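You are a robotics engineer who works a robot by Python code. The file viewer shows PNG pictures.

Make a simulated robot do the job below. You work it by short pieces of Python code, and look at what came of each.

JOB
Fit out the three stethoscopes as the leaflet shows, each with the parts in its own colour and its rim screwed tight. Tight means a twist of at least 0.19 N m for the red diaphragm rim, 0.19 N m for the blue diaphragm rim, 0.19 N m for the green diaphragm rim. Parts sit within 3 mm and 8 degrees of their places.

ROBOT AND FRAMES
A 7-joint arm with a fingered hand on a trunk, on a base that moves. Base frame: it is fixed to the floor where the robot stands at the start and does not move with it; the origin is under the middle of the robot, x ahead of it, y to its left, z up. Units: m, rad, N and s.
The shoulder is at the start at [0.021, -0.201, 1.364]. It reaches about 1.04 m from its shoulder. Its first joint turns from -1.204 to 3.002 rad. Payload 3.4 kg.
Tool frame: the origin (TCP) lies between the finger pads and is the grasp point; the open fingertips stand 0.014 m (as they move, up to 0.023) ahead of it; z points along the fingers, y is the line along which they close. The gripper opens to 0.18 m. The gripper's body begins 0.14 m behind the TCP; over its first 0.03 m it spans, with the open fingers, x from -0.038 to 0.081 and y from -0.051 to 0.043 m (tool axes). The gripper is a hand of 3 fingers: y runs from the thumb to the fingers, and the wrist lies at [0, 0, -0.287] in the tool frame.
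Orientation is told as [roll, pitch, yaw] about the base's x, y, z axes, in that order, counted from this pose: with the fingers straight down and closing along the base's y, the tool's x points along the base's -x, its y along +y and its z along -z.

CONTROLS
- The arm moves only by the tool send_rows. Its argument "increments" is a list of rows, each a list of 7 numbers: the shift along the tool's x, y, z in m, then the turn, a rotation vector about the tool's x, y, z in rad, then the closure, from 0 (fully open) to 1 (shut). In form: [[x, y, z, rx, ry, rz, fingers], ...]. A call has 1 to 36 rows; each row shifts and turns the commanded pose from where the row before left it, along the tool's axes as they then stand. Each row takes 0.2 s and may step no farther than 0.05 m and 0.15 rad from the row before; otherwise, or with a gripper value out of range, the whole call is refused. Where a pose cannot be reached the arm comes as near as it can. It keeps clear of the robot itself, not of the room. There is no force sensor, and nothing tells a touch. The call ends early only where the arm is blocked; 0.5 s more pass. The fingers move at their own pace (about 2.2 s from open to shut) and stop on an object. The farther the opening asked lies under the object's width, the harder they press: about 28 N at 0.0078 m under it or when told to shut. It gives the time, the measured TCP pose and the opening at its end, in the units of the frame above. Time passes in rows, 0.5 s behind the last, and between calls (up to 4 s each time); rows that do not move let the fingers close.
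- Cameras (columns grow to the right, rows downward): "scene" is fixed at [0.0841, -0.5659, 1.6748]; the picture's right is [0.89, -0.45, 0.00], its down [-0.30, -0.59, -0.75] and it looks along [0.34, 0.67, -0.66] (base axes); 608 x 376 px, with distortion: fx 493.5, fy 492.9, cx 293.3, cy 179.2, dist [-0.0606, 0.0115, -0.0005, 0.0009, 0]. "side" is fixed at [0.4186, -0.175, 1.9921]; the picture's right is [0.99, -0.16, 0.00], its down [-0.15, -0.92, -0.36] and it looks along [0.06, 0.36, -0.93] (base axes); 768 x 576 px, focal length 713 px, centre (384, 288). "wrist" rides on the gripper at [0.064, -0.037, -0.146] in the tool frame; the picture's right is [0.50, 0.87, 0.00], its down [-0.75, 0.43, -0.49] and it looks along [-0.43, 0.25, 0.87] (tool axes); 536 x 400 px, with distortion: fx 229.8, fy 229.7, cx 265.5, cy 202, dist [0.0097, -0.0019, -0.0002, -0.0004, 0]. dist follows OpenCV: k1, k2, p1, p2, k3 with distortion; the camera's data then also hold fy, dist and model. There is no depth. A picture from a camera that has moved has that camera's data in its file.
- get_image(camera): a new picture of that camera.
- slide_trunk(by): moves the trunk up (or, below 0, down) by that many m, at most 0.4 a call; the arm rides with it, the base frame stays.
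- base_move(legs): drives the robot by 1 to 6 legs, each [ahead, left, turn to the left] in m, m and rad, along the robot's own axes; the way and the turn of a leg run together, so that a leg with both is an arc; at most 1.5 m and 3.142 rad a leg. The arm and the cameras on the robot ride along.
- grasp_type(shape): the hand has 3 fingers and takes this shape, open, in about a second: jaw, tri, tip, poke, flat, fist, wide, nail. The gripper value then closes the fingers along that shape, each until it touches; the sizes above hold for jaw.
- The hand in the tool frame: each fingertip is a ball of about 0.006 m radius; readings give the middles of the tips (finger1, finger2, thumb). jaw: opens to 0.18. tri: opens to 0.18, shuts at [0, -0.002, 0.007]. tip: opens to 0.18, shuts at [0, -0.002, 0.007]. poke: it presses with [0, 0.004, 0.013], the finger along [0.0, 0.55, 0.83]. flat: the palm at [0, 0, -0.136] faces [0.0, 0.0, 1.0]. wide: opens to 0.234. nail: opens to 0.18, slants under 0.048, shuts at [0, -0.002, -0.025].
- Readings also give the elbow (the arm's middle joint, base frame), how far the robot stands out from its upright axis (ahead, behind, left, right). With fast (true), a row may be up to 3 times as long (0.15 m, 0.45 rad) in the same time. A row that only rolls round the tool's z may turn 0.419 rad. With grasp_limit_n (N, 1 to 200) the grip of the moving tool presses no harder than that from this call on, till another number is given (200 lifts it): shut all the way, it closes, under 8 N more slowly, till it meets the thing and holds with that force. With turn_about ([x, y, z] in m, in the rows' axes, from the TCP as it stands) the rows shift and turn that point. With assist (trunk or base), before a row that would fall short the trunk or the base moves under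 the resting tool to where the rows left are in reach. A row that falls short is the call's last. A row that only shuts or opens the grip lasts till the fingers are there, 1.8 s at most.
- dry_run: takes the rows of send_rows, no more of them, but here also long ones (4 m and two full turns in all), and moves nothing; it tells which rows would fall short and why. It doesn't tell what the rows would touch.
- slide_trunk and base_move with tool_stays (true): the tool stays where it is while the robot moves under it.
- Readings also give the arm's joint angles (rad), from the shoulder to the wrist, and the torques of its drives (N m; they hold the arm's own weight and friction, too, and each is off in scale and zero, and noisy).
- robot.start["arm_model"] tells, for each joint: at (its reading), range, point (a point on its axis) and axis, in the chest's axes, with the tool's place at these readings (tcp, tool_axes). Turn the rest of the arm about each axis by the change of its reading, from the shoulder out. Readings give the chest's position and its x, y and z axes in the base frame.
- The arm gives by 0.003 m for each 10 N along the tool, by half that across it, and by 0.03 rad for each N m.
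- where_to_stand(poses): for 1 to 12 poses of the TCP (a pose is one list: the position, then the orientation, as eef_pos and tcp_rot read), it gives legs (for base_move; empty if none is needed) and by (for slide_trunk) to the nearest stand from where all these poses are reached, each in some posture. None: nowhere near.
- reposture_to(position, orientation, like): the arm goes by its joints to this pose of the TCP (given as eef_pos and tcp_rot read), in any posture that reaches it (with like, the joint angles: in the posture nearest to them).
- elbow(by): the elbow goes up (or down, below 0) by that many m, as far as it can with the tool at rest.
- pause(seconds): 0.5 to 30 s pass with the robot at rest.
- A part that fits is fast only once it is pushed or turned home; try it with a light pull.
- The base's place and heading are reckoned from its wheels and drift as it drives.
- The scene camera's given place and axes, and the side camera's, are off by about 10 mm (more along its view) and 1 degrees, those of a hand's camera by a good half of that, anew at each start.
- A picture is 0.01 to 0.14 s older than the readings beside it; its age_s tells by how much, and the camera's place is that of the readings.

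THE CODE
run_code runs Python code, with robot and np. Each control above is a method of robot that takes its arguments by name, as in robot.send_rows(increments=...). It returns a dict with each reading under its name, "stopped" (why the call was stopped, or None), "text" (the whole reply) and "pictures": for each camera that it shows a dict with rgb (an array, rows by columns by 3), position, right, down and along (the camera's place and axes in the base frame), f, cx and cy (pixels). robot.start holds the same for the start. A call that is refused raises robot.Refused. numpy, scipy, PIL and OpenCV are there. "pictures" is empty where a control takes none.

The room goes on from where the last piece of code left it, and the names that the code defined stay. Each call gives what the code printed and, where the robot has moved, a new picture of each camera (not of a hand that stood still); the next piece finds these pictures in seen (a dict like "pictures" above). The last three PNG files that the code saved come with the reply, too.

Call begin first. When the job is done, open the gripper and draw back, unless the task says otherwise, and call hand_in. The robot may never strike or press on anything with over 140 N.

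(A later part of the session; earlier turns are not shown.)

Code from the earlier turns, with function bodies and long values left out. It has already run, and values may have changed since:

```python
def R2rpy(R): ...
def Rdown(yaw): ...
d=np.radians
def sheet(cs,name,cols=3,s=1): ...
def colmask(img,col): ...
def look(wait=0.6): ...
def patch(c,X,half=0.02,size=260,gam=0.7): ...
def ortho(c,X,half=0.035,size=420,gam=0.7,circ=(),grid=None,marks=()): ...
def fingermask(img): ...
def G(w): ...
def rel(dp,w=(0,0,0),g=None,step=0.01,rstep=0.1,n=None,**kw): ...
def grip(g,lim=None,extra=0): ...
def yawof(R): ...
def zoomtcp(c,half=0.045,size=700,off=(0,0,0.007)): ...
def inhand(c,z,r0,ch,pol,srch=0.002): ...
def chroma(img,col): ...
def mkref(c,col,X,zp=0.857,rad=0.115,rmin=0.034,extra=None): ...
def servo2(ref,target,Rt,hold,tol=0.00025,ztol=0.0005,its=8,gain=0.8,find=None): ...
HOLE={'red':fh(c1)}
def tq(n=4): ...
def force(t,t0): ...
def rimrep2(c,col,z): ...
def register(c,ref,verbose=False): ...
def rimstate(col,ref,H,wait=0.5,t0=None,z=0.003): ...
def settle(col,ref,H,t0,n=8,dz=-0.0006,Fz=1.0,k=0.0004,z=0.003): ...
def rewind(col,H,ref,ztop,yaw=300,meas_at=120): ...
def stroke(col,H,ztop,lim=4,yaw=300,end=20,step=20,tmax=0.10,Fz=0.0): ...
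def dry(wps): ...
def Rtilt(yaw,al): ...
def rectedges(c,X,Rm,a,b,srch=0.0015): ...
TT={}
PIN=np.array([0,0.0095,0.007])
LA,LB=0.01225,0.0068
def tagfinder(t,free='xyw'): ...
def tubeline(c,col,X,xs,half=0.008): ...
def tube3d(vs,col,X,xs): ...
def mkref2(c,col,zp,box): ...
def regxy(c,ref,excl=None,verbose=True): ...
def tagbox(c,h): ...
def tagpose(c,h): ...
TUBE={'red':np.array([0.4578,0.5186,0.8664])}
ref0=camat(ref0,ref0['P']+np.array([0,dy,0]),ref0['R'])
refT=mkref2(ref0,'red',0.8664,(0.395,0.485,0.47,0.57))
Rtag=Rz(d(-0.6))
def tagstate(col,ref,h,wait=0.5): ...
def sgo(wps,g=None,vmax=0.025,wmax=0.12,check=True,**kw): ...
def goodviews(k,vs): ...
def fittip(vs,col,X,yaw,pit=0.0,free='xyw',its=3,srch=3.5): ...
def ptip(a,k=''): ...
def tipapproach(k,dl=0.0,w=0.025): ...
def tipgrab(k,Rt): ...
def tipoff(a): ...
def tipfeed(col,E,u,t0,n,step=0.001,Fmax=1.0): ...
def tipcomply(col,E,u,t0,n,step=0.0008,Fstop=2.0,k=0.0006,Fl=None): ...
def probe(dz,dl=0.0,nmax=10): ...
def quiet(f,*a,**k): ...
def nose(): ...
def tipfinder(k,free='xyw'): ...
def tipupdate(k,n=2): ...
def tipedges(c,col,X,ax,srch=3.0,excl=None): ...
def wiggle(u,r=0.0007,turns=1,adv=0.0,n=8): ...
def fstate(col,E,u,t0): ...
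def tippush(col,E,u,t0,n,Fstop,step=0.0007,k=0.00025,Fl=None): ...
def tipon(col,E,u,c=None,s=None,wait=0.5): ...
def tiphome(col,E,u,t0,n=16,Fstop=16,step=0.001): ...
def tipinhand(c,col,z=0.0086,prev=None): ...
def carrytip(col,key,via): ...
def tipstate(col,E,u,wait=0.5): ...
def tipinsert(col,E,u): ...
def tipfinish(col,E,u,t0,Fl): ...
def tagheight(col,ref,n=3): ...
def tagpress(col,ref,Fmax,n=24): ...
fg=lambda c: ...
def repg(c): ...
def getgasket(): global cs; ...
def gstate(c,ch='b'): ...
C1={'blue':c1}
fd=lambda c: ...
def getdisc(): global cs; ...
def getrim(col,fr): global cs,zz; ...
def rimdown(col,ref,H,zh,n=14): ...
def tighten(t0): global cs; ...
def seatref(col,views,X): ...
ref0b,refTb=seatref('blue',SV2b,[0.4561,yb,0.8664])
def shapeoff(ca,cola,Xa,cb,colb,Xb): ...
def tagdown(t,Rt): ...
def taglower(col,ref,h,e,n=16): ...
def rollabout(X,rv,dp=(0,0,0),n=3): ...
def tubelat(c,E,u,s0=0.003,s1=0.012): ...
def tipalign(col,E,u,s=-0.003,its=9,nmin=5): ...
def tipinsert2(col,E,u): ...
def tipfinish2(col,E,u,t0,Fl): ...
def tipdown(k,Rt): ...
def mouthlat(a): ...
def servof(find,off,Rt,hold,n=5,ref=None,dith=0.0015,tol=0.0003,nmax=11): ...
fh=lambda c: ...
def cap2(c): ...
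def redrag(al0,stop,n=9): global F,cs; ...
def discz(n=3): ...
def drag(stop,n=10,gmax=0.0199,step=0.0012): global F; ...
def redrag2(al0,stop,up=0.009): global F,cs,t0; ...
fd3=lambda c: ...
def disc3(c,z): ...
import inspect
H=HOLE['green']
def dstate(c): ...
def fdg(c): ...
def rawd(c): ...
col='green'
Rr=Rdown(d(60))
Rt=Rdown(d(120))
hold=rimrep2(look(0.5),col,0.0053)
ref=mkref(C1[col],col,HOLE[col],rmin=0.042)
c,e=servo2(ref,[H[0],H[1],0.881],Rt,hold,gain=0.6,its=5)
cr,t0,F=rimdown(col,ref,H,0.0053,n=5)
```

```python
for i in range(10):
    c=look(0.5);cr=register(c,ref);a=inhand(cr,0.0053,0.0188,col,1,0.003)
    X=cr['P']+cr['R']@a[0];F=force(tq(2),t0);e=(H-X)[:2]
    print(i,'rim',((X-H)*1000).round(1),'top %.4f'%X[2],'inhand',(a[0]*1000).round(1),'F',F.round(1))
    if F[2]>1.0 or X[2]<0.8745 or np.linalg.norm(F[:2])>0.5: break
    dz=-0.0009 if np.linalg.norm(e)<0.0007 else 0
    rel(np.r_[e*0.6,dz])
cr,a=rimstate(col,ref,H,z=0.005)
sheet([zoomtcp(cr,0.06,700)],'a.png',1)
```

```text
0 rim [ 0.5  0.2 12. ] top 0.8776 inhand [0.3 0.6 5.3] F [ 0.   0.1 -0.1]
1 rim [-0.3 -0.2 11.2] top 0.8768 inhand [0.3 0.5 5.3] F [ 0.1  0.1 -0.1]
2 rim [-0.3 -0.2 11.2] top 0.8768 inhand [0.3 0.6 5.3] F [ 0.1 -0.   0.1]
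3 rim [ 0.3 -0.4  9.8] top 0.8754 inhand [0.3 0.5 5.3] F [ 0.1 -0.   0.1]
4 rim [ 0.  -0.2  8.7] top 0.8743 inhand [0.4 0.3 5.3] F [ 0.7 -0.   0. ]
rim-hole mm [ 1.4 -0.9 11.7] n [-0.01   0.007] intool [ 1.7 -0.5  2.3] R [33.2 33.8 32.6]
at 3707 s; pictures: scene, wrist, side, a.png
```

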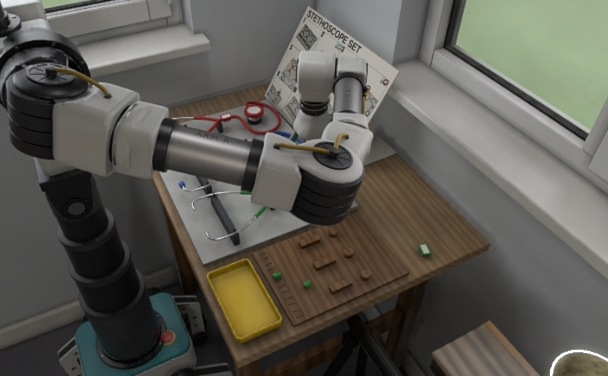

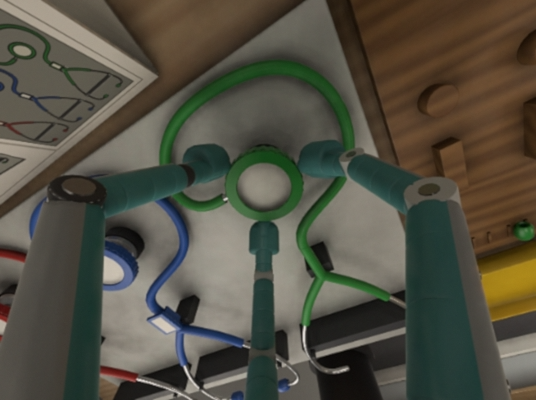

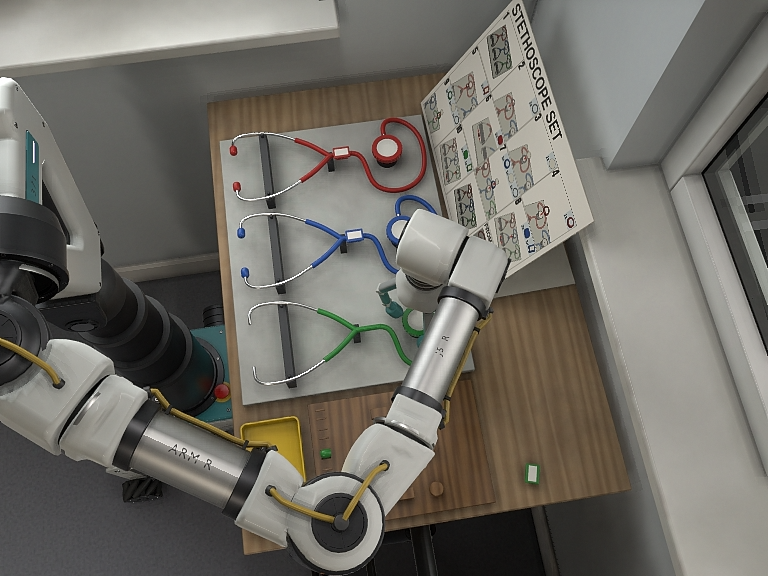

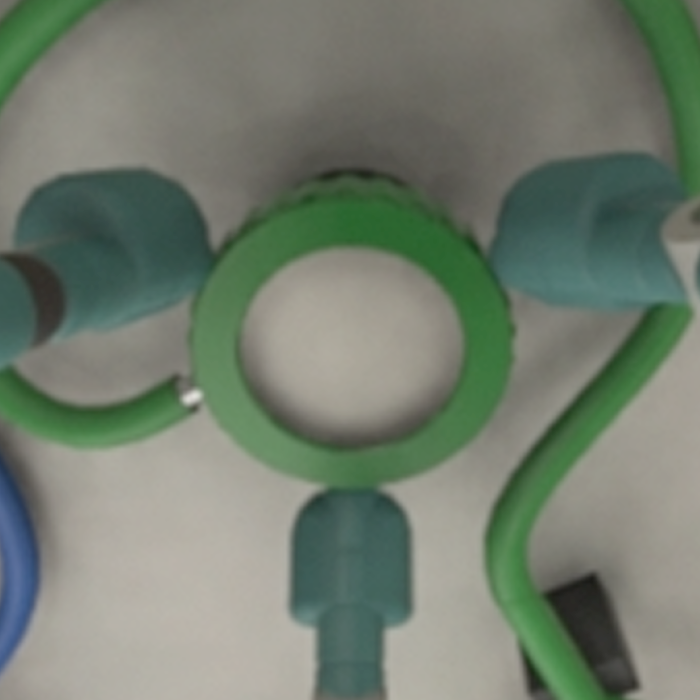

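```python
cr,a=settle(col,ref,H,t0,n=10,z=0.004)
sheet([zoomtcp(cr,0.06,700)],'a.png',1)
```

```text
rim-hole mm [ 1.5 -0.8 10.4] n [-0.006  0.001] intool [ 1.6 -0.1  3.2] R [33.8 33.8 32.6]
   F [0.  0.4 0.2] t7 0.12
rim-hole mm [ 1.5 -0.8 10.6] n [-0.01   0.009] intool [ 1.3 -0.2  2.7] R [33.8 33.8 32.6]
   F [-0.2  0.5 -0.1] t7 0.16
rim-hole mm [ 1.4 -0.8 10.3] n [0.006 0.003] intool [1.6 0.3 2. ] R [33.4 33.8 32.6]
   F [-0.3 -1.3  2.3] t7 0.15
rim-hole mm [ 1.5 -0.9 10.5] n [0.002 0.003] intool [1.8 0.3 1.7] R [33.4 33.8 32.6]
   F [-0.2 -1.1  2.1] t7 0.14
rim-hole mm [ 1.6 -0.9 10.8] n [0.01  0.003] intool [1.7 0.1 1.2] R [33.4 33.8 32.6]
   F [-0.2  0.1  2.8] t7 0.12
at 3717 s; pictures: scene, wrist, side, a.png
```

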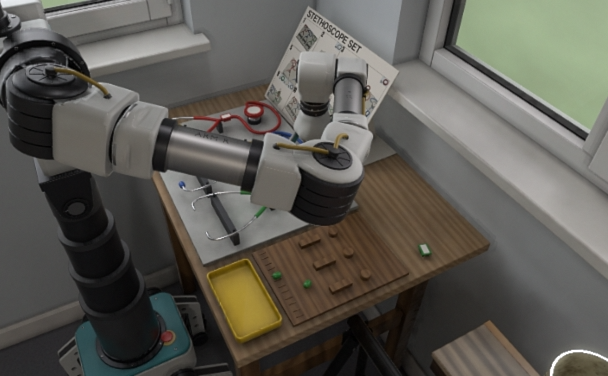

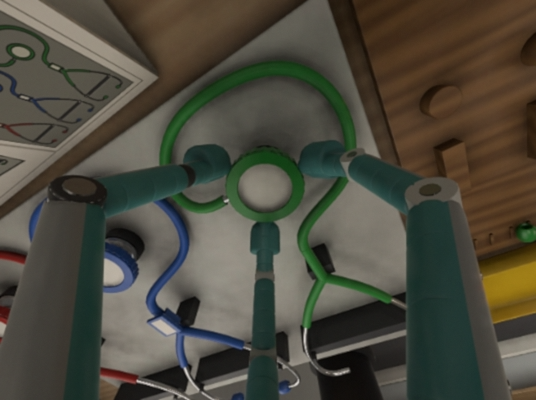

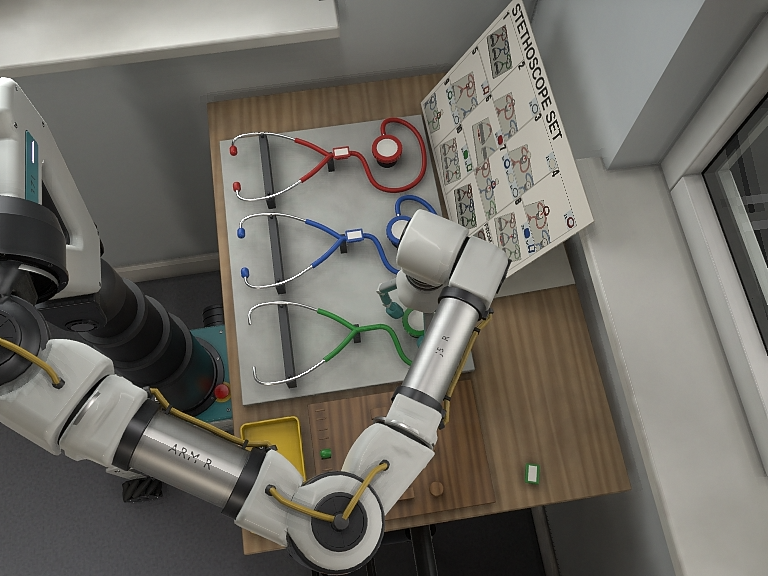

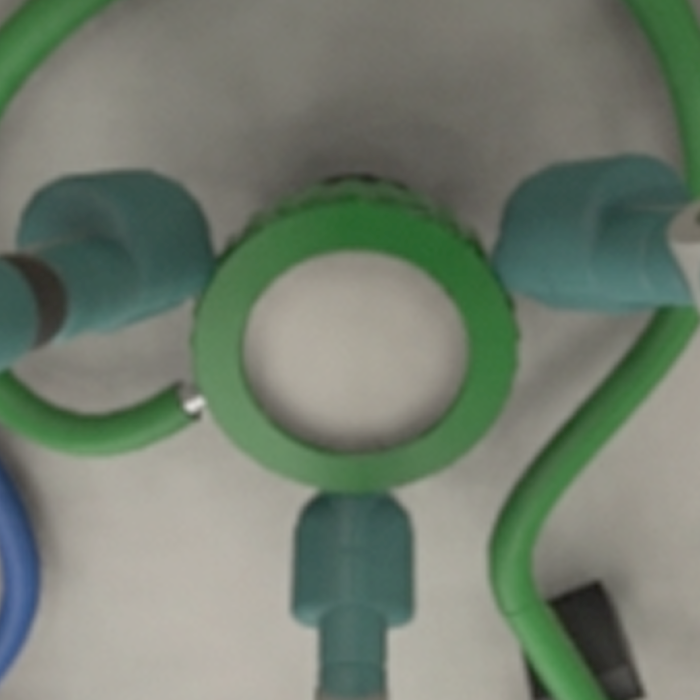

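```python
a,out=rewind(col,H,ref,0.873)
sheet([patch(v,[H[0],H[1],0.87],0.04,440) for v in out],'a.png',3)
```

```text
multi-view (array([0.5386, 0.1832, 0.8736]), array([0.0142, 0.0115, 0.9998]), np.float64(0.00010094400982445066), 240)
at 3729 s; pictures: scene, wrist, side, a.png
```

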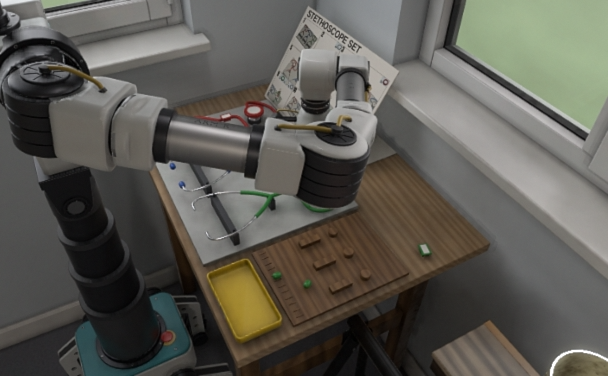

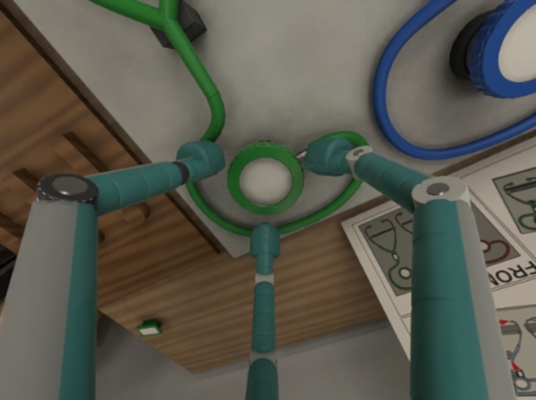

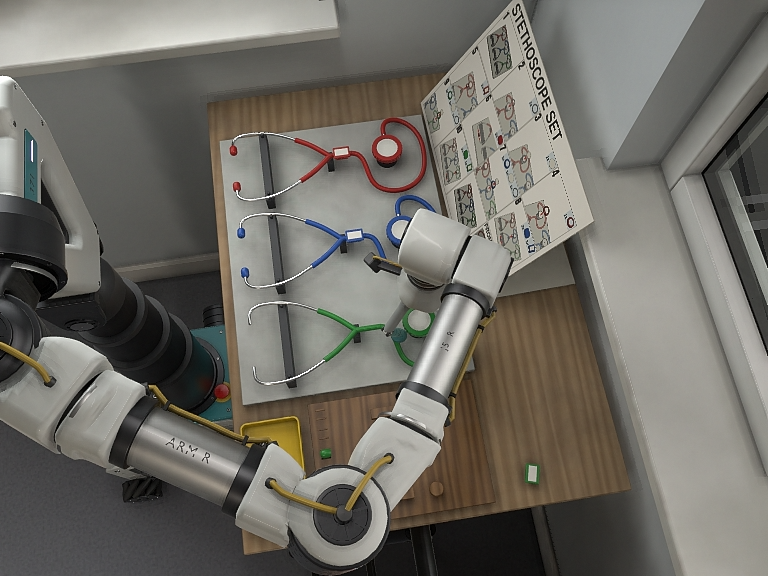

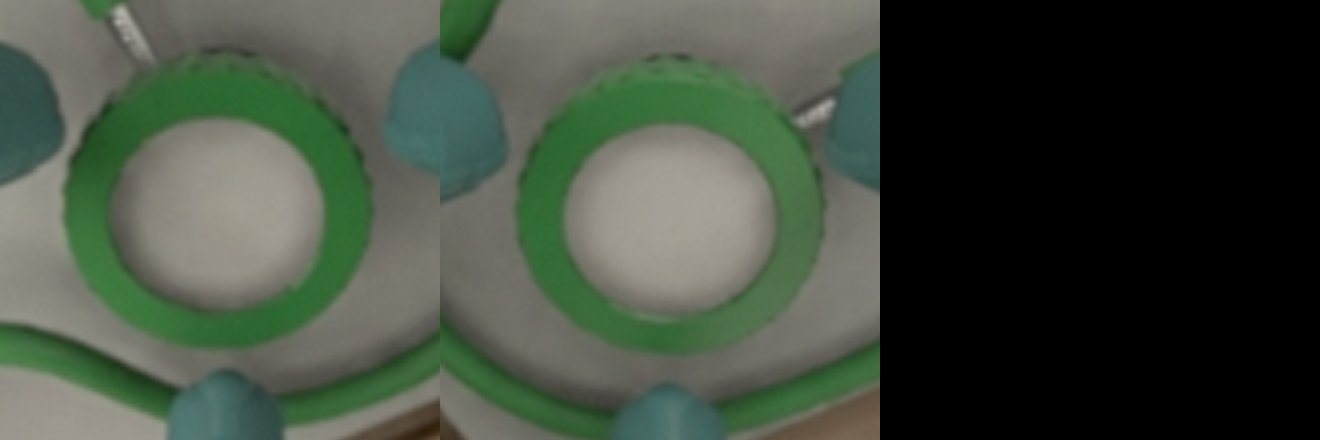

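```python
cs=[]
hit,t0=stroke(col,H,0.8730,Fz=2,end=30);print(hit)
```

```text
servo err mm [-1.48  2.19 -5.97] rot [ 0.0018 -0.0002 -0.0017]
servo err mm [ 0.32 -0.07  0.1 ] rot [ 0.0031  0.     -0.0012]
t0 [21.4725  0.175   9.23    1.745   0.8875  0.025   0.15  ]
yaw 300.1 P [0.5384 0.1829 0.8773] F [ 0.2  0.5 -0.3] t7 -0.025 R [32.2 33.9 32.1]
yaw 280.1 P [0.5374 0.1816 0.8772] F [1.6 0.6 0.4] t7 0.015 R [32.2 33.4 32.1]
     inhand [-0.1  1.1  4. ] 0.01914
yaw 260.2 P [0.5379 0.1816 0.8773] F [-0.3  1.7  0.4] t7 -0.005 R [32.9 33.2 32.1]
     inhand [0.3 0.8 4. ] 0.01917
yaw 240.4 P [0.5375 0.1819 0.8771] F [1.9 0.4 1.1] t7 0.010 R [32.9 33.2 32.1]
     inhand [0.3 1.3 4. ] 0.01921
yaw 219.9 P [0.5372 0.1825 0.8764] F [0.4 0.8 0.9] t7 -0.005 R [32.4 32.2 32.1]
     inhand [-0.1  0.7  4. ] 0.01921
yaw 200.4 P [0.5383 0.1821 0.8772] F [-0.1  0.7  0.8] t7 0.005 R [33.1 32.2 32.1]
     inhand [-0.4  0.6  4. ] 0.01926
yaw 180.3 P [0.538  0.1822 0.8768] F [ 1.3 -0.4  2.8] t7 0.035 R [32.9 33.2 32.1]
     inhand [-0.1  1.   4. ] 0.0193
yaw 160.2 P [0.5386 0.182  0.877 ] F [ 0.3 -0.6  0.5] t7 0.040 R [32.8 34.3 32.1]
     inhand [-0.5  1.   4. ] 0.01926
yaw 140.4 P [0.539  0.1827 0.8757] F [ 2.5 -0.8  2.5] t7 0.010 R [32.7 33.3 32.1]
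     inhand [-0.   0.7  4. ] 0.01931
yaw 119.9 P [0.54   0.182  0.8754] F [-0.6 -1.6  0.7] t7 0.015 R [33.4 33.  32.1]
     inhand [-0.2  1.3  4. ] 0.01917
yaw 100.4 P [0.5402 0.1819 0.8752] F [-0.8 -1.8  1.1] t7 0.020 R [33.4 33.2 32.1]
     inhand [0.  1.5 4. ] 0.01916
yaw 80.3 P [0.54   0.1816 0.875 ] F [-1.  -1.2  2.9] t7 0.030 R [33.4 33.1 32.1]
     inhand [-0.   1.4  4. ] 0.01927
yaw 60.3 P [0.5378 0.1803 0.8757] F [1.5 0.1 1.3] t7 0.020 R [31.7 33.7 32.1]
     inhand [-0.6  0.4  4. ] 0.01929
yaw 40.4 P [0.5379 0.1825 0.874 ] F [-1.1 -1.1  0.7] t7 0.025 R [32.4 33.8 32.1]
     inhand [0.3 0.8 4. ] 0.01925
False
at 3765 s; pictures: scene, wrist, side
```

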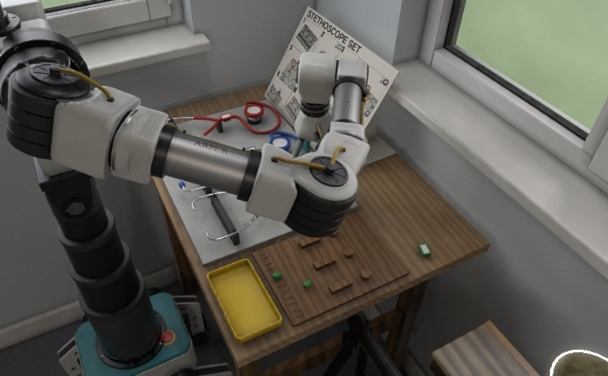

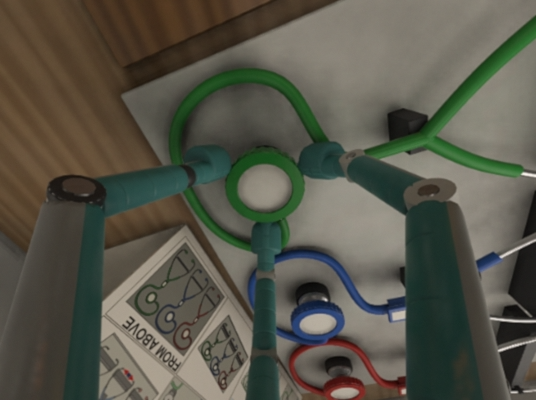

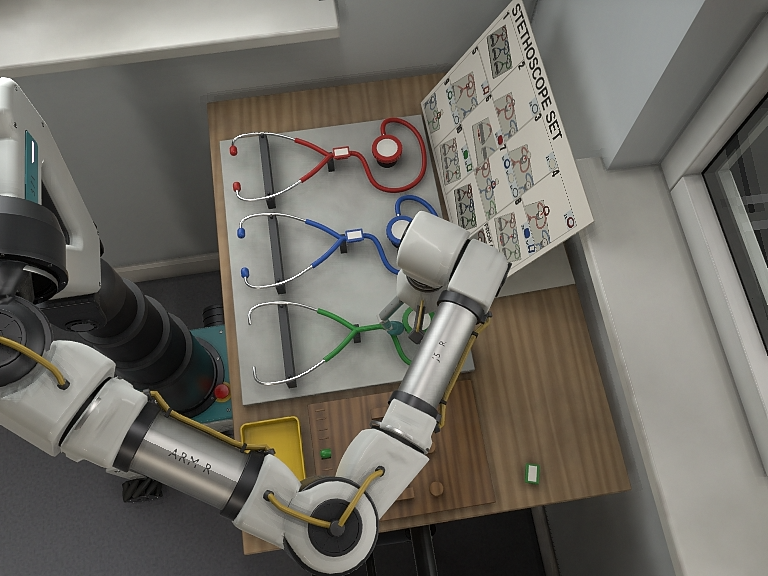

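```python
a,out=rewind(col,H,ref,0.872)
cs=[]
hit,t0=stroke(col,H,0.8720,Fz=0.5,end=30);print(hit)
```

```text
rim-hole mm [ 1.7 -1.  10.4] n [-0.005 -0.002] intool [ 0.1 -2.1  7.9] R [37.1 37.5 37.2]
multi-view (array([0.5385, 0.1818, 0.8715]), array([-0.0092,  0.023 ,  0.9997]), np.float64(0.00038844884147601344), 326)
servo err mm [ 0.51 -0.34 -6.87] rot [-0.0016  0.0033  0.0024]
servo err mm [-0.74  0.21 -0.47] rot [-0.0016  0.0033  0.0019]
servo err mm [ 0.15  0.26 -0.24] rot [-0.0017  0.004   0.002 ]
t0 [21.4475  0.0675  9.215   1.725   0.8875  0.0325  0.1225]
yaw 299.8 P [0.5378 0.1822 0.8772] F [ 0.5  0.2 -0.5] t7 0.027 R [32.5 32.4 33. ]
yaw 280.3 P [0.5373 0.182  0.8771] F [2.1 0.8 0.8] t7 0.042 R [33.2 33.3 32.4]
     inhand [0.5 0.4 4. ] 0.01916
yaw 260.1 P [0.5389 0.1812 0.8761] F [-0.5  1.5  0.4] t7 0.043 R [32.3 32.3 32. ]
     inhand [ 0.6 -0.5  4. ] 0.01919
yaw 240.2 P [0.5395 0.1827 0.8765] F [ 1.  -2.7  0.7] t7 0.062 R [33.2 33.3 31.6]
     inhand [-0.3  0.5  4. ] 0.01926
yaw 220.1 P [0.5389 0.1823 0.8759] F [-0.6 -0.2  0.3] t7 0.038 R [33.2 32.7 32.9]
     inhand [ 0.1 -0.   4. ] 0.01926
yaw 200.3 P [0.5392 0.1824 0.8762] F [-1.1 -0.4 -0.4] t7 0.043 R [33.3 32.7 32.9]
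     inhand [-0.1 -0.   4. ] 0.01925
yaw 180.4 P [0.5391 0.1824 0.8762] F [-1.7 -1.2 -0.1] t7 0.052 R [32.3 32.7 32.9]
     inhand [-0.   0.2  4. ] 0.01922
yaw 159.9 P [0.5387 0.1818 0.876 ] F [-0.1  1.2  0.6] t7 0.013 R [31.6 31.6 32.9]
     inhand [ 0.2 -0.3  4. ] 0.01928
yaw 140.2 P [0.5374 0.1817 0.8773] F [0.3 1.7 0.2] t7 0.038 R [31.6 31.6 32.9]
     inhand [ 0.2 -0.3  4. ] 0.01918
yaw 120.3 P [0.5374 0.1818 0.8768] F [0.3 1.4 2.3] t7 0.033 R [32.  31.6 32.9]
     inhand [-0.1 -0.   4. ] 0.01923
yaw 100.4 P [0.5372 0.1823 0.8759] F [ 1.4 -0.8  0.1] t7 0.062 R [33.3 32.4 32.9]
     inhand [ 0.9 -0.2  4. ] 0.01902
yaw 79.8 P [0.5377 0.1821 0.8758] F [-0.7 -0.6  0.4] t7 0.047 R [33.3 32.4 32.9]
     inhand [0.7 0.3 4. ] 0.01911
yaw 60.0 P [0.5374 0.1821 0.8758] F [1.1 0.  0.3] t7 0.047 R [31.8 32.8 32.9]
     inhand [ 0.6 -0.   4. ] 0.01919
yaw 40.3 P [0.5379 0.1822 0.8758] F [-1.  -1.  -0.1] t7 0.042 R [33.  32.8 31.7]
     inhand [1.  0.2 4. ] 0.01919
False
at 3818 s; pictures: scene, wrist, side
```

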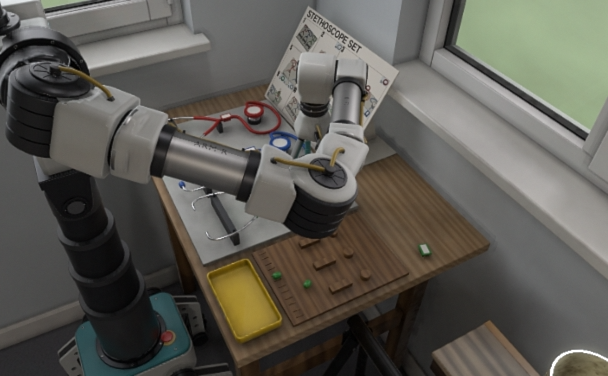

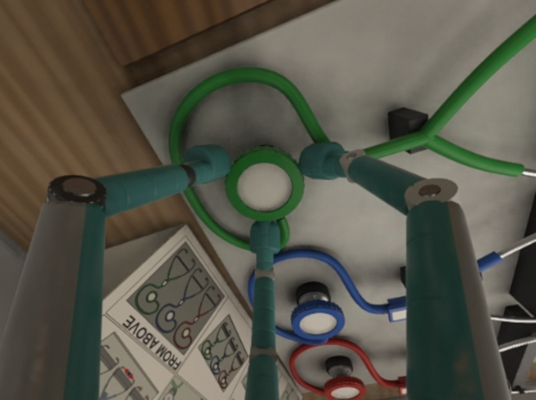

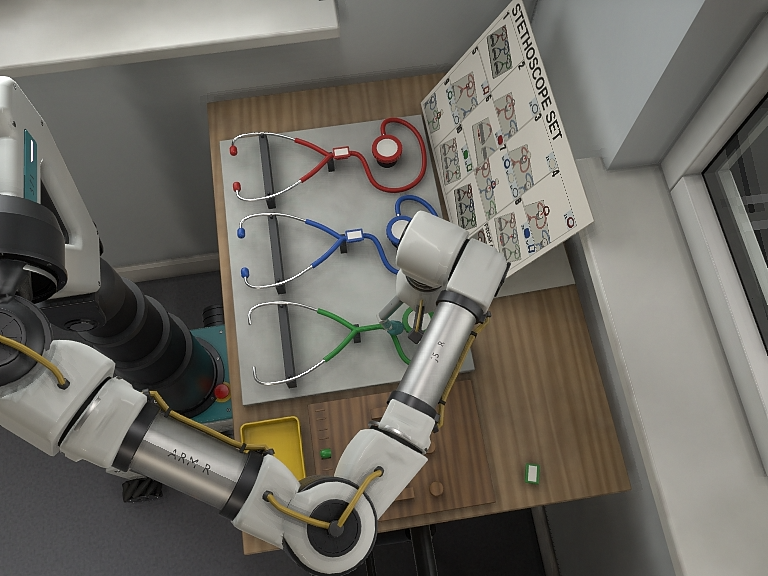

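```python
a,out=rewind(col,H,ref,0.8713)
cs=[]
hit,t0=stroke(col,H,0.8713,Fz=0,end=30,step=15);print(hit)
```

```text
rim-hole mm [ 1.8 -1.  10.2] n [-0.007  0.004] intool [ 1.1 -1.6  8.2] R [37.7 37.7 37.8]
multi-view (array([0.5387, 0.1821, 0.8705]), array([0.047 , 0.0522, 0.9975]), np.float64(0.0002286811395294571), 308)
servo err mm [-0.04  0.37 -8.73] rot [0.0016 0.0034 0.0032]
servo err mm [-0.58  0.24  0.35] rot [0.0014 0.0041 0.0033]
servo err mm [-0.59  0.23  0.3 ] rot [0.0014 0.0041 0.0033]
servo err mm [ 0.35  0.13 -0.92] rot [0.0016 0.0032 0.0031]
t0 [21.4075  0.11    9.2175  1.785   0.895   0.045   0.1375]
yaw 299.8 P [0.5374 0.1814 0.8766] F [-0.7 -0.3 -1. ] t7 0.003 R [31.7 32.8 31.7]
yaw 285.2 P [0.5375 0.182  0.8762] F [-1.  -1.4  0.2] t7 0.027 R [31.9 33.9 31.7]
     inhand [-0.2  0.1  4. ] 0.01916
yaw 270.2 P [0.5384 0.1822 0.8762] F [0.2 1.2 0.3] t7 0.012 R [32.5 33.3 31.7]
     inhand [0.7 0.6 4. ] 0.01916
yaw 255.3 P [0.5378 0.183  0.8766] F [2.1 0.5 1.1] t7 0.032 R [33.  33.1 30.6]
     inhand [0.7 1.3 4. ] 0.0192
yaw 239.9 P [0.5381 0.1831 0.8766] F [0.8 1.3 0.4] t7 0.027 R [33.  32.3 30.6]
     inhand [0.8 1.  4. ] 0.01918
yaw 225.2 P [0.538  0.1831 0.8765] F [2.1 1.  0.5] t7 0.032 R [34.3 32.3 31.8]
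     inhand [1.1 1.  4. ] 0.01921
yaw 210.2 P [0.538  0.1826 0.875 ] F [0.6 2.  0. ] t7 0.022 R [32.2 32.3 31.8]
     inhand [1.  0.5 4. ] 0.01922
yaw 195.2 P [0.5379 0.1824 0.8765] F [ 1.2  0.4 -1.6] t7 0.022 R [32.2 32.7 32. ]
     inhand [0.6 0.8 4. ] 0.01922
yaw 180.2 P [0.5378 0.1818 0.8758] F [ 0.   1.5 -0.1] t7 0.037 R [32.  32.7 32. ]
     inhand [0.3 0.3 4. ] 0.01923
yaw 165.1 P [0.5382 0.1823 0.8756] F [-0.4 -0.3  0.3] t7 0.032 R [32.2 32.7 32. ]
     inhand [0. 1. 4.] 0.01927
yaw 150.1 P [0.5381 0.182  0.8755] F [0.3 1.3 0.2] t7 0.032 R [32.2 32.7 32. ]
     inhand [0.1 0.8 4. ] 0.01926
yaw 135.3 P [0.5388 0.1821 0.8757] F [-0.7 -1.3  0.3] t7 0.032 R [32.2 32.5 30.6]
     inhand [0.2 1.4 4. ] 0.01926
yaw 120.4 P [0.5386 0.1828 0.8758] F [ 1.3 -2.1  0.4] t7 0.062 R [32.8 31.4 31.2]
     inhand [1.1 0.9 4. ] 0.01926
yaw 105.2 P [0.5382 0.1823 0.8747] F [1.  0.4 0.8] t7 0.202 R [33.8 31.4 31.2]
     inhand [1.3 0.8 4. ] 0.01913
True
at 3870 s; pictures: scene, wrist, side
```

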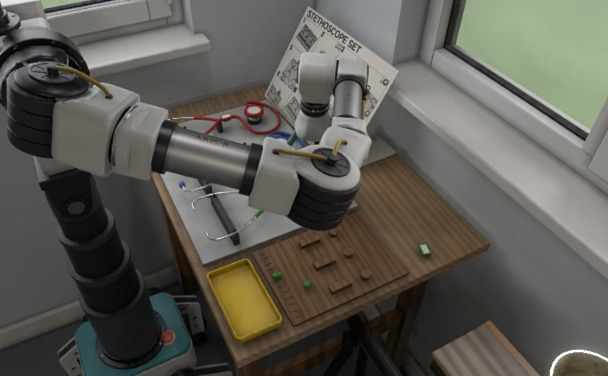

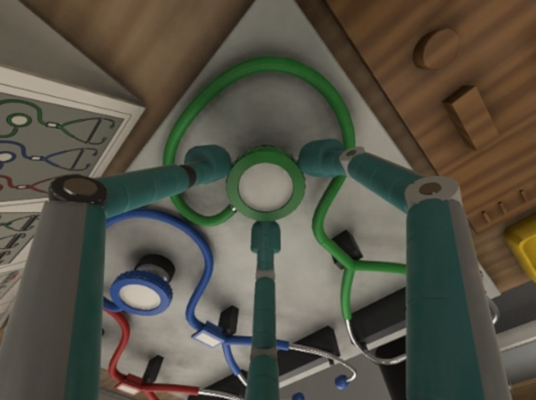

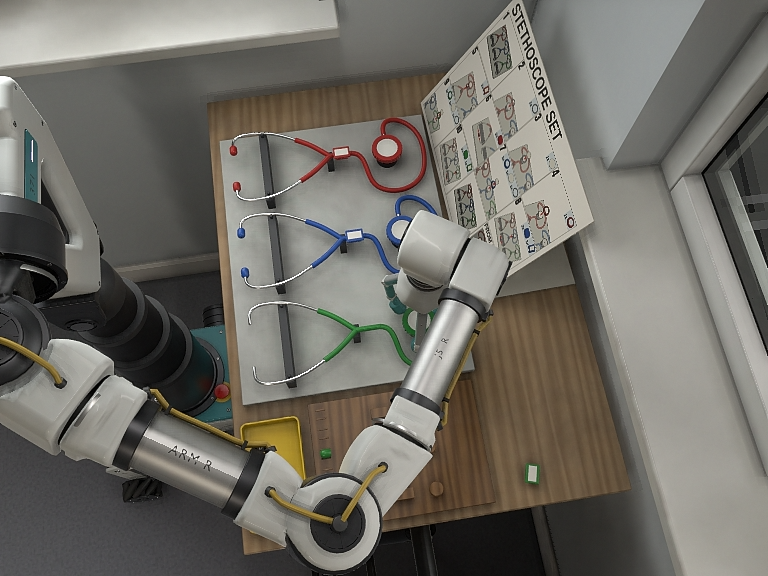

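```python
t7=tighten(t0);print(t7)
```

```text
yaw 105.3 P [0.5382 0.1821 0.8746] F [ 1.  -0.1  0.5] t7 0.242 R [33.  31.7 31.2]
yaw 105.3 P [0.5384 0.1822 0.8746] F [ 1.8 -0.2  0.6] t7 0.250 R [33.  31.2 31.1]
yaw 103.4 P [0.5382 0.182  0.8747] F [3.1 0.2 0.6] t7 0.267 R [32.3 31.2 31.1]
yaw 101.6 P [0.5385 0.1819 0.8746] F [ 3.4 -0.   0.5] t7 0.282 R [32.3 31.2 31.1]
yaw 99.6 P [0.5387 0.182  0.8745] F [ 2.7 -1.3  0.9] t7 0.305 R [32.3 32.4 31.1]
0.305
at 3882 s; pictures: scene, wrist, side, a.png
```

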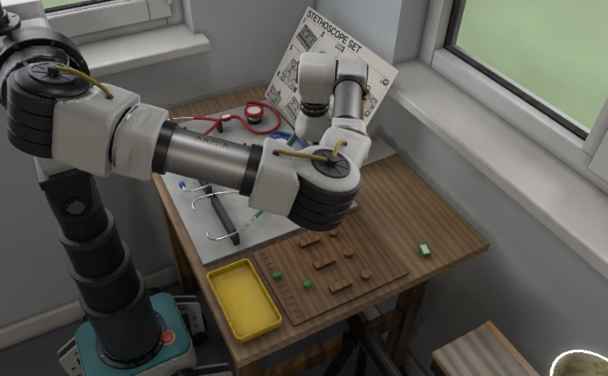

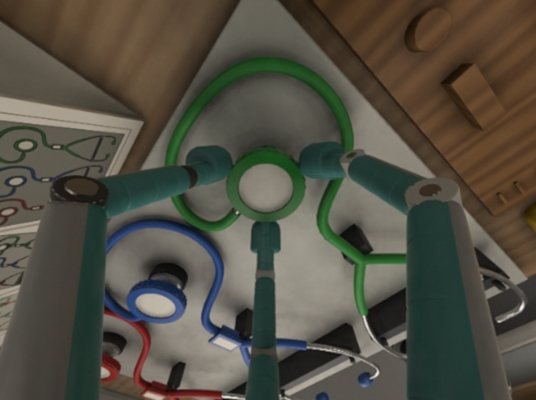

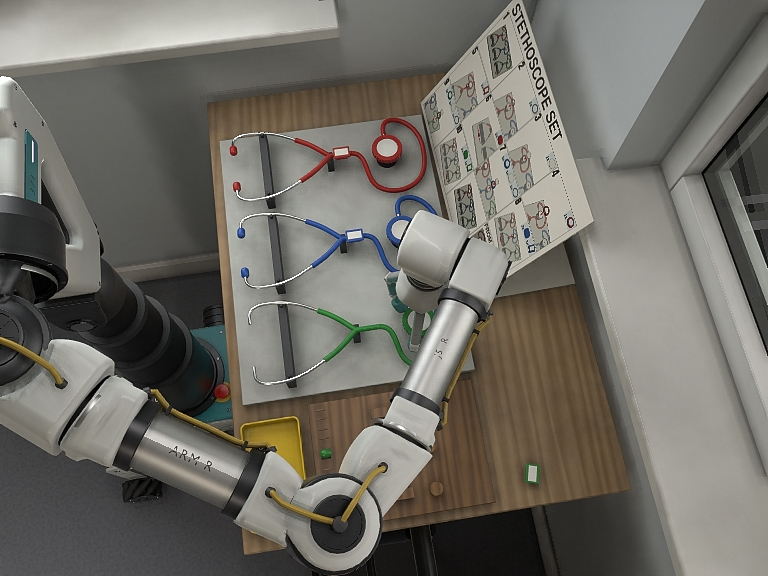

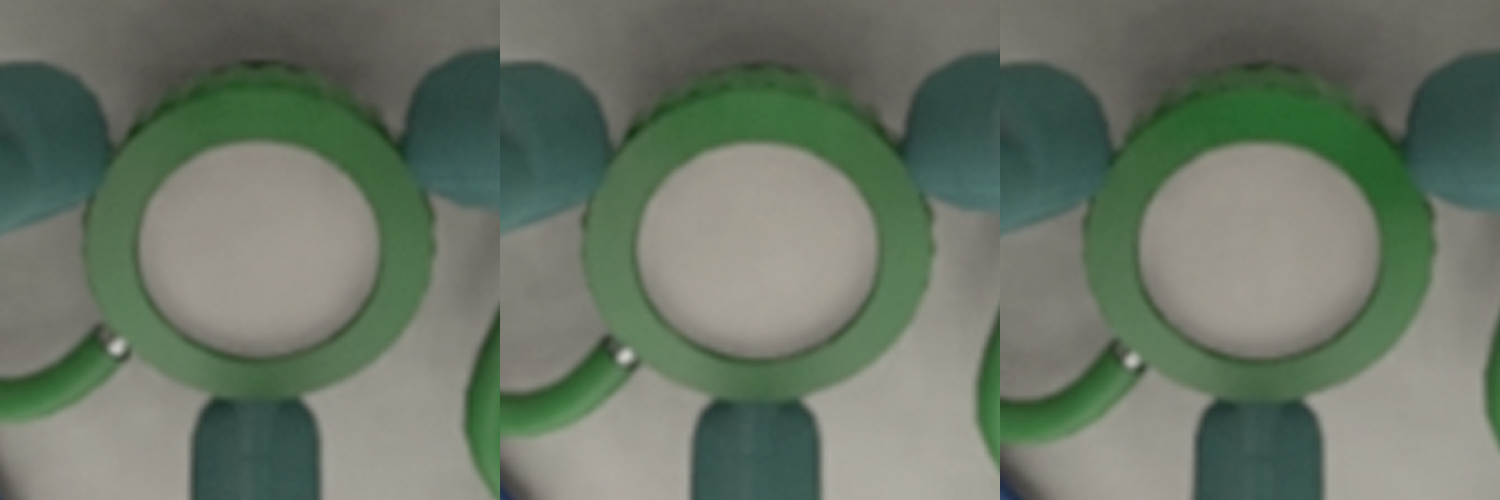

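```python
ta=tq(4)
grip(G(0.062),extra=2);tb=tq(4);print('twist released',ta[6]-tb[6])
rel([0,0,0.009],step=0.003)
sgo([(np.array([H[0],H[1],0.905]),Rdown(d(120)))],vmax=0.02)
print(TT['green'],TUBE,Rtag)
```

```text
twist released 0.3175
{'X': array([ 0.6729, -0.0877,  0.8325]), 'R': array([[ 0.2965, -0.955 , -0.    ],
       [ 0.955 ,  0.2965,  0.    ],
       [-0.    , -0.    ,  1.    ]]), 'a': np.float64(0.012223800272034055), 'b': np.float64(0.006677184048648977), 'res': np.float64(0.00018783393256337013), 'n': 320, 'ang': np.float64(72.75263726684311)} {'red': array([0.4578, 0.5186, 0.8664]), 'blue': array([0.4561, 0.3504, 0.8664])} [[ 0.9999  0.0105  0.    ]
 [-0.0105  0.9999 -0.    ]
 [-0.      0.      1.    ]]
at 3891 s; pictures: scene, wrist, side
```

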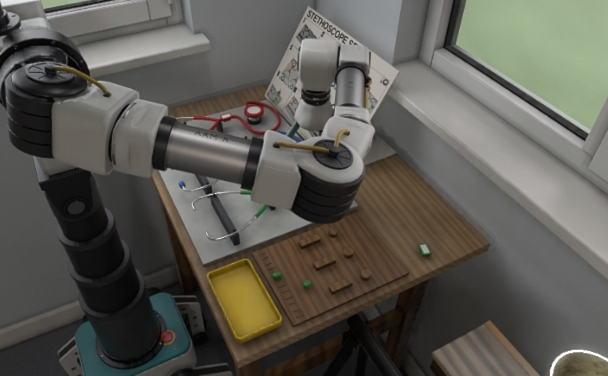

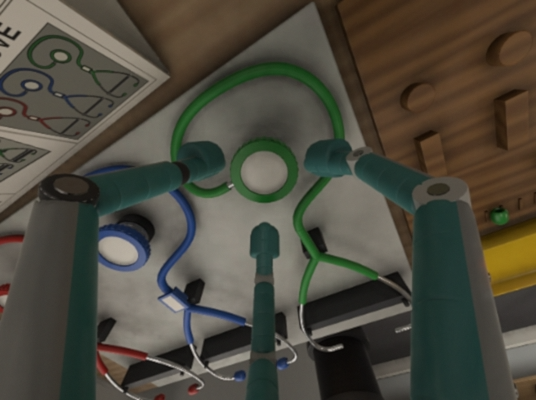

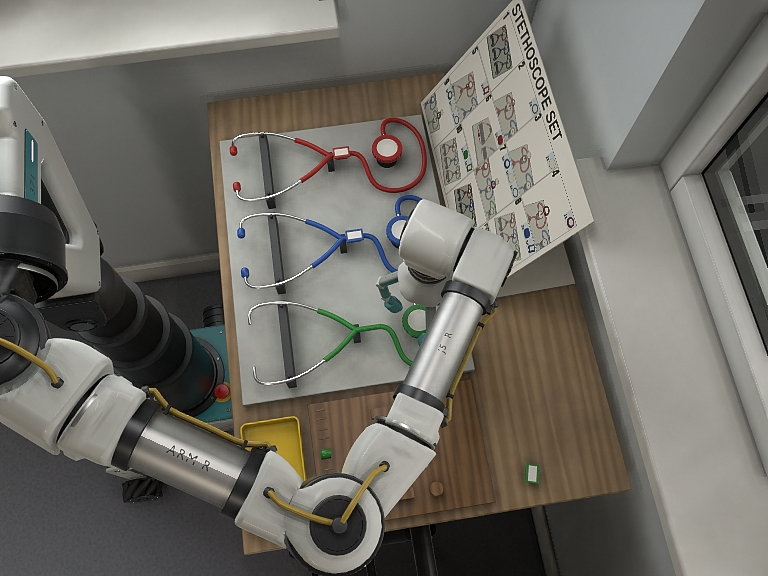

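```python
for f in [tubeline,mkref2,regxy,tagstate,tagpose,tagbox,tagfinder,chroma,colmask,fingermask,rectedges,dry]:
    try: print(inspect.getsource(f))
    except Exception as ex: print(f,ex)
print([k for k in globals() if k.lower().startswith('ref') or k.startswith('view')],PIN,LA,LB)
blueviews=globals().get('ref0')
Xg=np.array([0.4544,0.1824,0.8664])
grip(G(0.07),extra=1)
viewsG=[]
for y in (120,180,240,300):
    try: sgo([(np.array([0.455,0.1824,0.905]),Rdown(d(y)))],wmax=0.14)
    except RuntimeError as ex: print(y,ex);break
    viewsG.append(look(0.6))
sheet([ortho(v,Xg,0.05,440,grid=0.01) for v in viewsG],'a.png',4)
```

```text
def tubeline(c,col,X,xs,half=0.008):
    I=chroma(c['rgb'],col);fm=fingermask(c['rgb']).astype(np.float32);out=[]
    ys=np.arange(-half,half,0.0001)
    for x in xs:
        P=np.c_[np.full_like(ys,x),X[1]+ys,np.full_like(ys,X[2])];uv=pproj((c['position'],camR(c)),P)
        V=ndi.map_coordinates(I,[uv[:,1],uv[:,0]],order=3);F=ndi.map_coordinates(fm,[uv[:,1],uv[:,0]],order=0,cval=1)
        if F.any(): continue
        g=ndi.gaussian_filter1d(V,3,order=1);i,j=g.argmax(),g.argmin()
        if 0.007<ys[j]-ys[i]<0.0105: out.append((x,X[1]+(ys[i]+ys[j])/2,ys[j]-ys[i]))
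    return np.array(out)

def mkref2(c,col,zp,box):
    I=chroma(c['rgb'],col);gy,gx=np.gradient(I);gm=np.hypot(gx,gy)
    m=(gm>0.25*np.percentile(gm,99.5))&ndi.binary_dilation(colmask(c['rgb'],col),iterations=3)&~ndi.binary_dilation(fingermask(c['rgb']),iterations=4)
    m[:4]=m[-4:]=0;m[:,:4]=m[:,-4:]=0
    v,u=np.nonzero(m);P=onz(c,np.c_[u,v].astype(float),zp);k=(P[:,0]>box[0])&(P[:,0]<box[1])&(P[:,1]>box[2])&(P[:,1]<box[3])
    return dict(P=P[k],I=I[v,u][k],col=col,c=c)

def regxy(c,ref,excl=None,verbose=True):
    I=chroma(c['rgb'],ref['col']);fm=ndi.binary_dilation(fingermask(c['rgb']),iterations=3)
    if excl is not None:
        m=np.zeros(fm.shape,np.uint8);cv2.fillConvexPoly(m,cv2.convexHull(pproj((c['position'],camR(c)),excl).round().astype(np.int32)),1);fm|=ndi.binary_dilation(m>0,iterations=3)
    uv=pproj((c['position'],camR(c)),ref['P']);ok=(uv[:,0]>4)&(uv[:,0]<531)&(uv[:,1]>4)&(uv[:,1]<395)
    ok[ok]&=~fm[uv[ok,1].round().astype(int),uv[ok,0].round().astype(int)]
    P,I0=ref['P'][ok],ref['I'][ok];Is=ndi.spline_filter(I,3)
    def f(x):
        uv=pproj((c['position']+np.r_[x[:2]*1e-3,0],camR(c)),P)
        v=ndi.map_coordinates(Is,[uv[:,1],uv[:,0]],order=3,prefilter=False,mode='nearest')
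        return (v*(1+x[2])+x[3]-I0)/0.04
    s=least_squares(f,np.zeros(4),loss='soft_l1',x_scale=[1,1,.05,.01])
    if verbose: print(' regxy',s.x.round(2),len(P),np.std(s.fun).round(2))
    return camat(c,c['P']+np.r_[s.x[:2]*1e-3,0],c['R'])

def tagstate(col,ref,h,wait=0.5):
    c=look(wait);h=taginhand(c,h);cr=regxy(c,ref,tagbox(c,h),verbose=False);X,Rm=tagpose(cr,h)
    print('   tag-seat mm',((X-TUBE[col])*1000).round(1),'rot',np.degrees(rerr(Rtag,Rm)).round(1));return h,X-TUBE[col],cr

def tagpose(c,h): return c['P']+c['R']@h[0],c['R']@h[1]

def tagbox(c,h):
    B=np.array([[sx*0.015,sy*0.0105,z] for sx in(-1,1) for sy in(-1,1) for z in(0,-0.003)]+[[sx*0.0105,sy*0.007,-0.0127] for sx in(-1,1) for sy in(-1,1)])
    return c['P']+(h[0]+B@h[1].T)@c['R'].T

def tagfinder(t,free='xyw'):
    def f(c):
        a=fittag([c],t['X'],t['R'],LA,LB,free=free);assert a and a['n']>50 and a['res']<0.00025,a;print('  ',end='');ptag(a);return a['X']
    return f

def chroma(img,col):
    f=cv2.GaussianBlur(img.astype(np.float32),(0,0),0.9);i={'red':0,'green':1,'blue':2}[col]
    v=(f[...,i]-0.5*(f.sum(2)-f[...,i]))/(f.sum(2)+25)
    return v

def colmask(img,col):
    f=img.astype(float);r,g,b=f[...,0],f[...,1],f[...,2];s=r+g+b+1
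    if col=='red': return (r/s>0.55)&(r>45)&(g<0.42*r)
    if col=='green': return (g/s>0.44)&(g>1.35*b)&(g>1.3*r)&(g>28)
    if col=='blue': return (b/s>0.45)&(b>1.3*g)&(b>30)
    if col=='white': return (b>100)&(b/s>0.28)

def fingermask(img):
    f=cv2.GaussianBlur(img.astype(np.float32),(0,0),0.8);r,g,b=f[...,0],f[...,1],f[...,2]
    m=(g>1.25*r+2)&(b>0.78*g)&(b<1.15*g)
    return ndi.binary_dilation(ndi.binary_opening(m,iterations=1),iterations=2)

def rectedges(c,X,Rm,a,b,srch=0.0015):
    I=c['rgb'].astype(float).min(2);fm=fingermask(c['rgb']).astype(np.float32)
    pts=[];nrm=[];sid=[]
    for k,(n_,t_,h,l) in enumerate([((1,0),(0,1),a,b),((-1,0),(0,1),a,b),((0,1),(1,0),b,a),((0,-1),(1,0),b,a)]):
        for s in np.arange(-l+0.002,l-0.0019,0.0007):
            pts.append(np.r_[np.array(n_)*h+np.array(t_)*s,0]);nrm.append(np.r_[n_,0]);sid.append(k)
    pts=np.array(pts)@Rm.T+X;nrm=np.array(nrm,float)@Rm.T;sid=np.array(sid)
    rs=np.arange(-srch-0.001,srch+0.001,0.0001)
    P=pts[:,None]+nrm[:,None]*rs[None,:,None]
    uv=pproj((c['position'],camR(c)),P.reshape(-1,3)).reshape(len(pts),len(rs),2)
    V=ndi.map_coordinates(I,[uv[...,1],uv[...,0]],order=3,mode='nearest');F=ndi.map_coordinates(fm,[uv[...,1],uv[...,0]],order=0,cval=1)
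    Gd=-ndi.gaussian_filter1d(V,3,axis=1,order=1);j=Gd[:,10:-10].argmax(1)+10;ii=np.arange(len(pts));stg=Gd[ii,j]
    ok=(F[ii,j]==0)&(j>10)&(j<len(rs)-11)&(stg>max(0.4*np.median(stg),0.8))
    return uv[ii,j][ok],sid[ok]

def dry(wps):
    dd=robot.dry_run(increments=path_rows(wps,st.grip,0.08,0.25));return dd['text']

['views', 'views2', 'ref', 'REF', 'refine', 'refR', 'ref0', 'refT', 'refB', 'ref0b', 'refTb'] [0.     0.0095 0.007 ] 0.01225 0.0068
at 3904 s; pictures: scene, wrist, side, a.png
```

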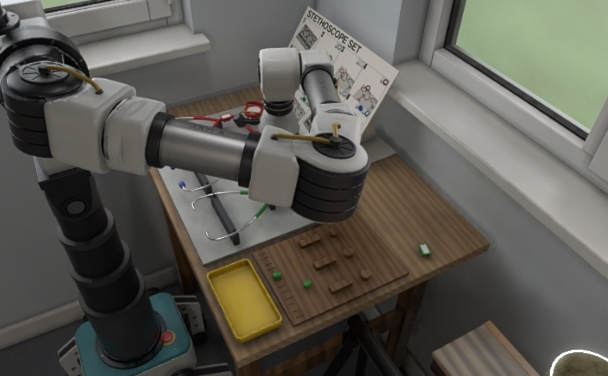

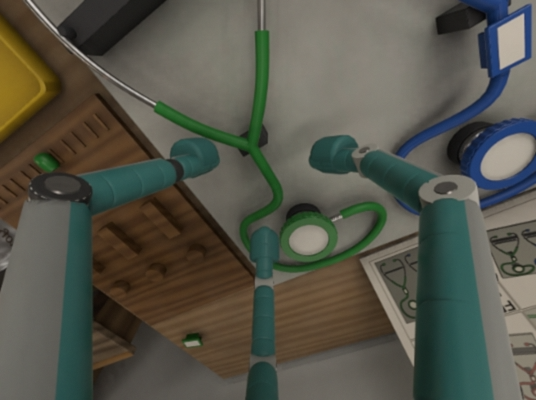

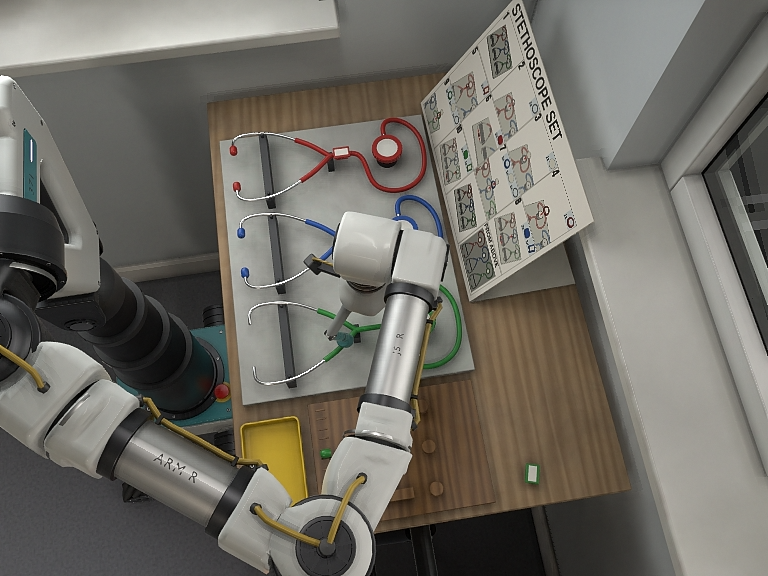

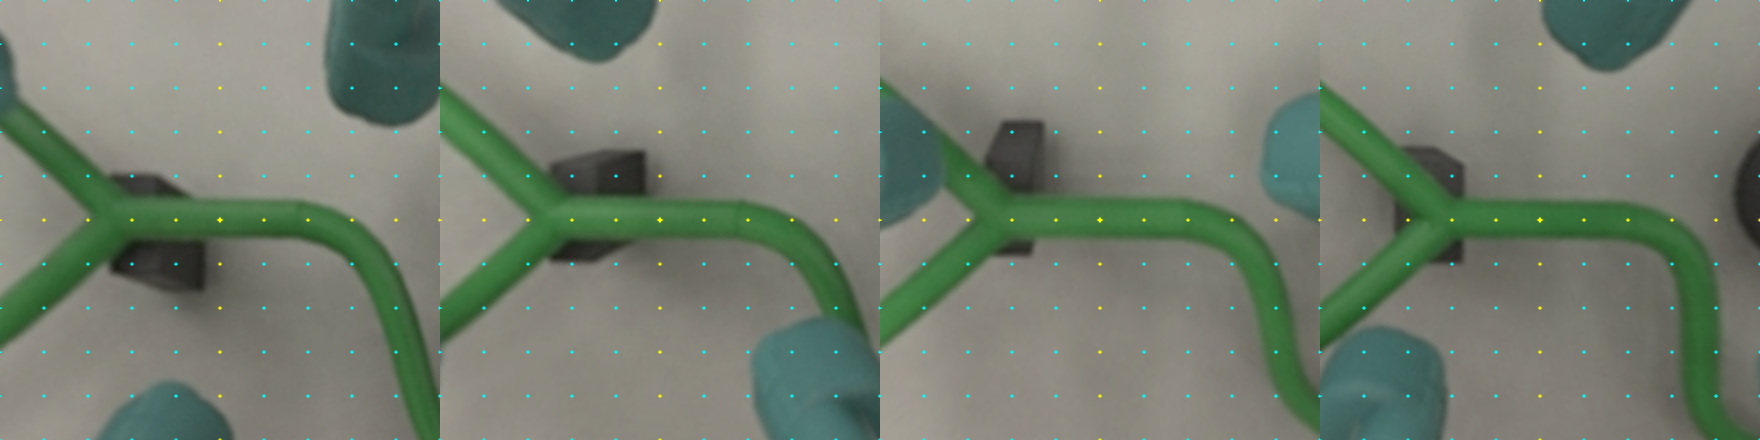

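```python
y,z=tube3d(viewsG,col,Xg,np.arange(0.444,0.468,0.001));print(y,z)
ref0g,refTg=seatref(col,viewsG,[0.4544,y,0.8664])
print(ref0['P'],yawof(ref0['R']),ref0b['P'],yawof(ref0b['R']),refT['col'],refTb['col'])
print('vs red',shapeoff(ref0,'red',TUBE['red'],ref0g,col,TUBE[col]))
print('vs blue',shapeoff(ref0b,'blue',TUBE['blue'],ref0g,col,TUBE[col]))
sheet([ortho(ref0,TUBE['red'],0.05,560,grid=0.01),ortho(ref0b,TUBE['blue'],0.05,560,grid=0.01),ortho(ref0g,TUBE[col],0.05,560,grid=0.01)],'a.png',3)
t=dict(TT['green'])
for yw in (90+t['ang'],90+t['ang']-180+360):
    Rt=Rtilt(yw,25);P=t['X']-Rt@PIN
    print(yw,P,'wrist',P+Rt@np.array([0,0,-0.287]),'cam',P+Rt@np.array([0.064,-0.037,-0.146]))
    print(robot.where_to_stand(poses=[list(P)+list(R2rpy(Rt))])['text'][:200])
```

```text
view y 0.1827 w 0.0079 slope -0.23 n 23
  view y 0.1828 w 0.0082 slope 0.19 n 20
  view y 0.1829 w 0.0084 slope 0.41 n 25
  view y 0.1825 w 0.0075 slope 0.22 n 25
0.18271677463101776 0.8662999044344156
dy -4.999999999993898e-05 slope deg 0.5038858079708787
[0.4566 0.5165 0.9057] 119.87405549732924 [0.4571 0.3501 0.9035] 119.96438120797605 red blue
vs red (np.float64(0.2), np.float64(0.0), np.float32(0.9803119))
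vs blue (np.float64(0.0), np.float64(0.0), np.float32(0.98536557))
162.75263726684312 [ 0.6746 -0.0823  0.8428] wrist [ 0.6386 -0.1981  1.1029] cam [ 0.7273 -0.1282  0.9908]
legs: []
by: -0.2
342.7526372668431 [ 0.6712 -0.0931  0.8428] wrist [0.7072 0.0227 1.1029] cam [ 0.6184 -0.0472  0.9908]
legs: []
by: -0.2
at 3904 s; pictures: scene, wrist, side, a.png
```

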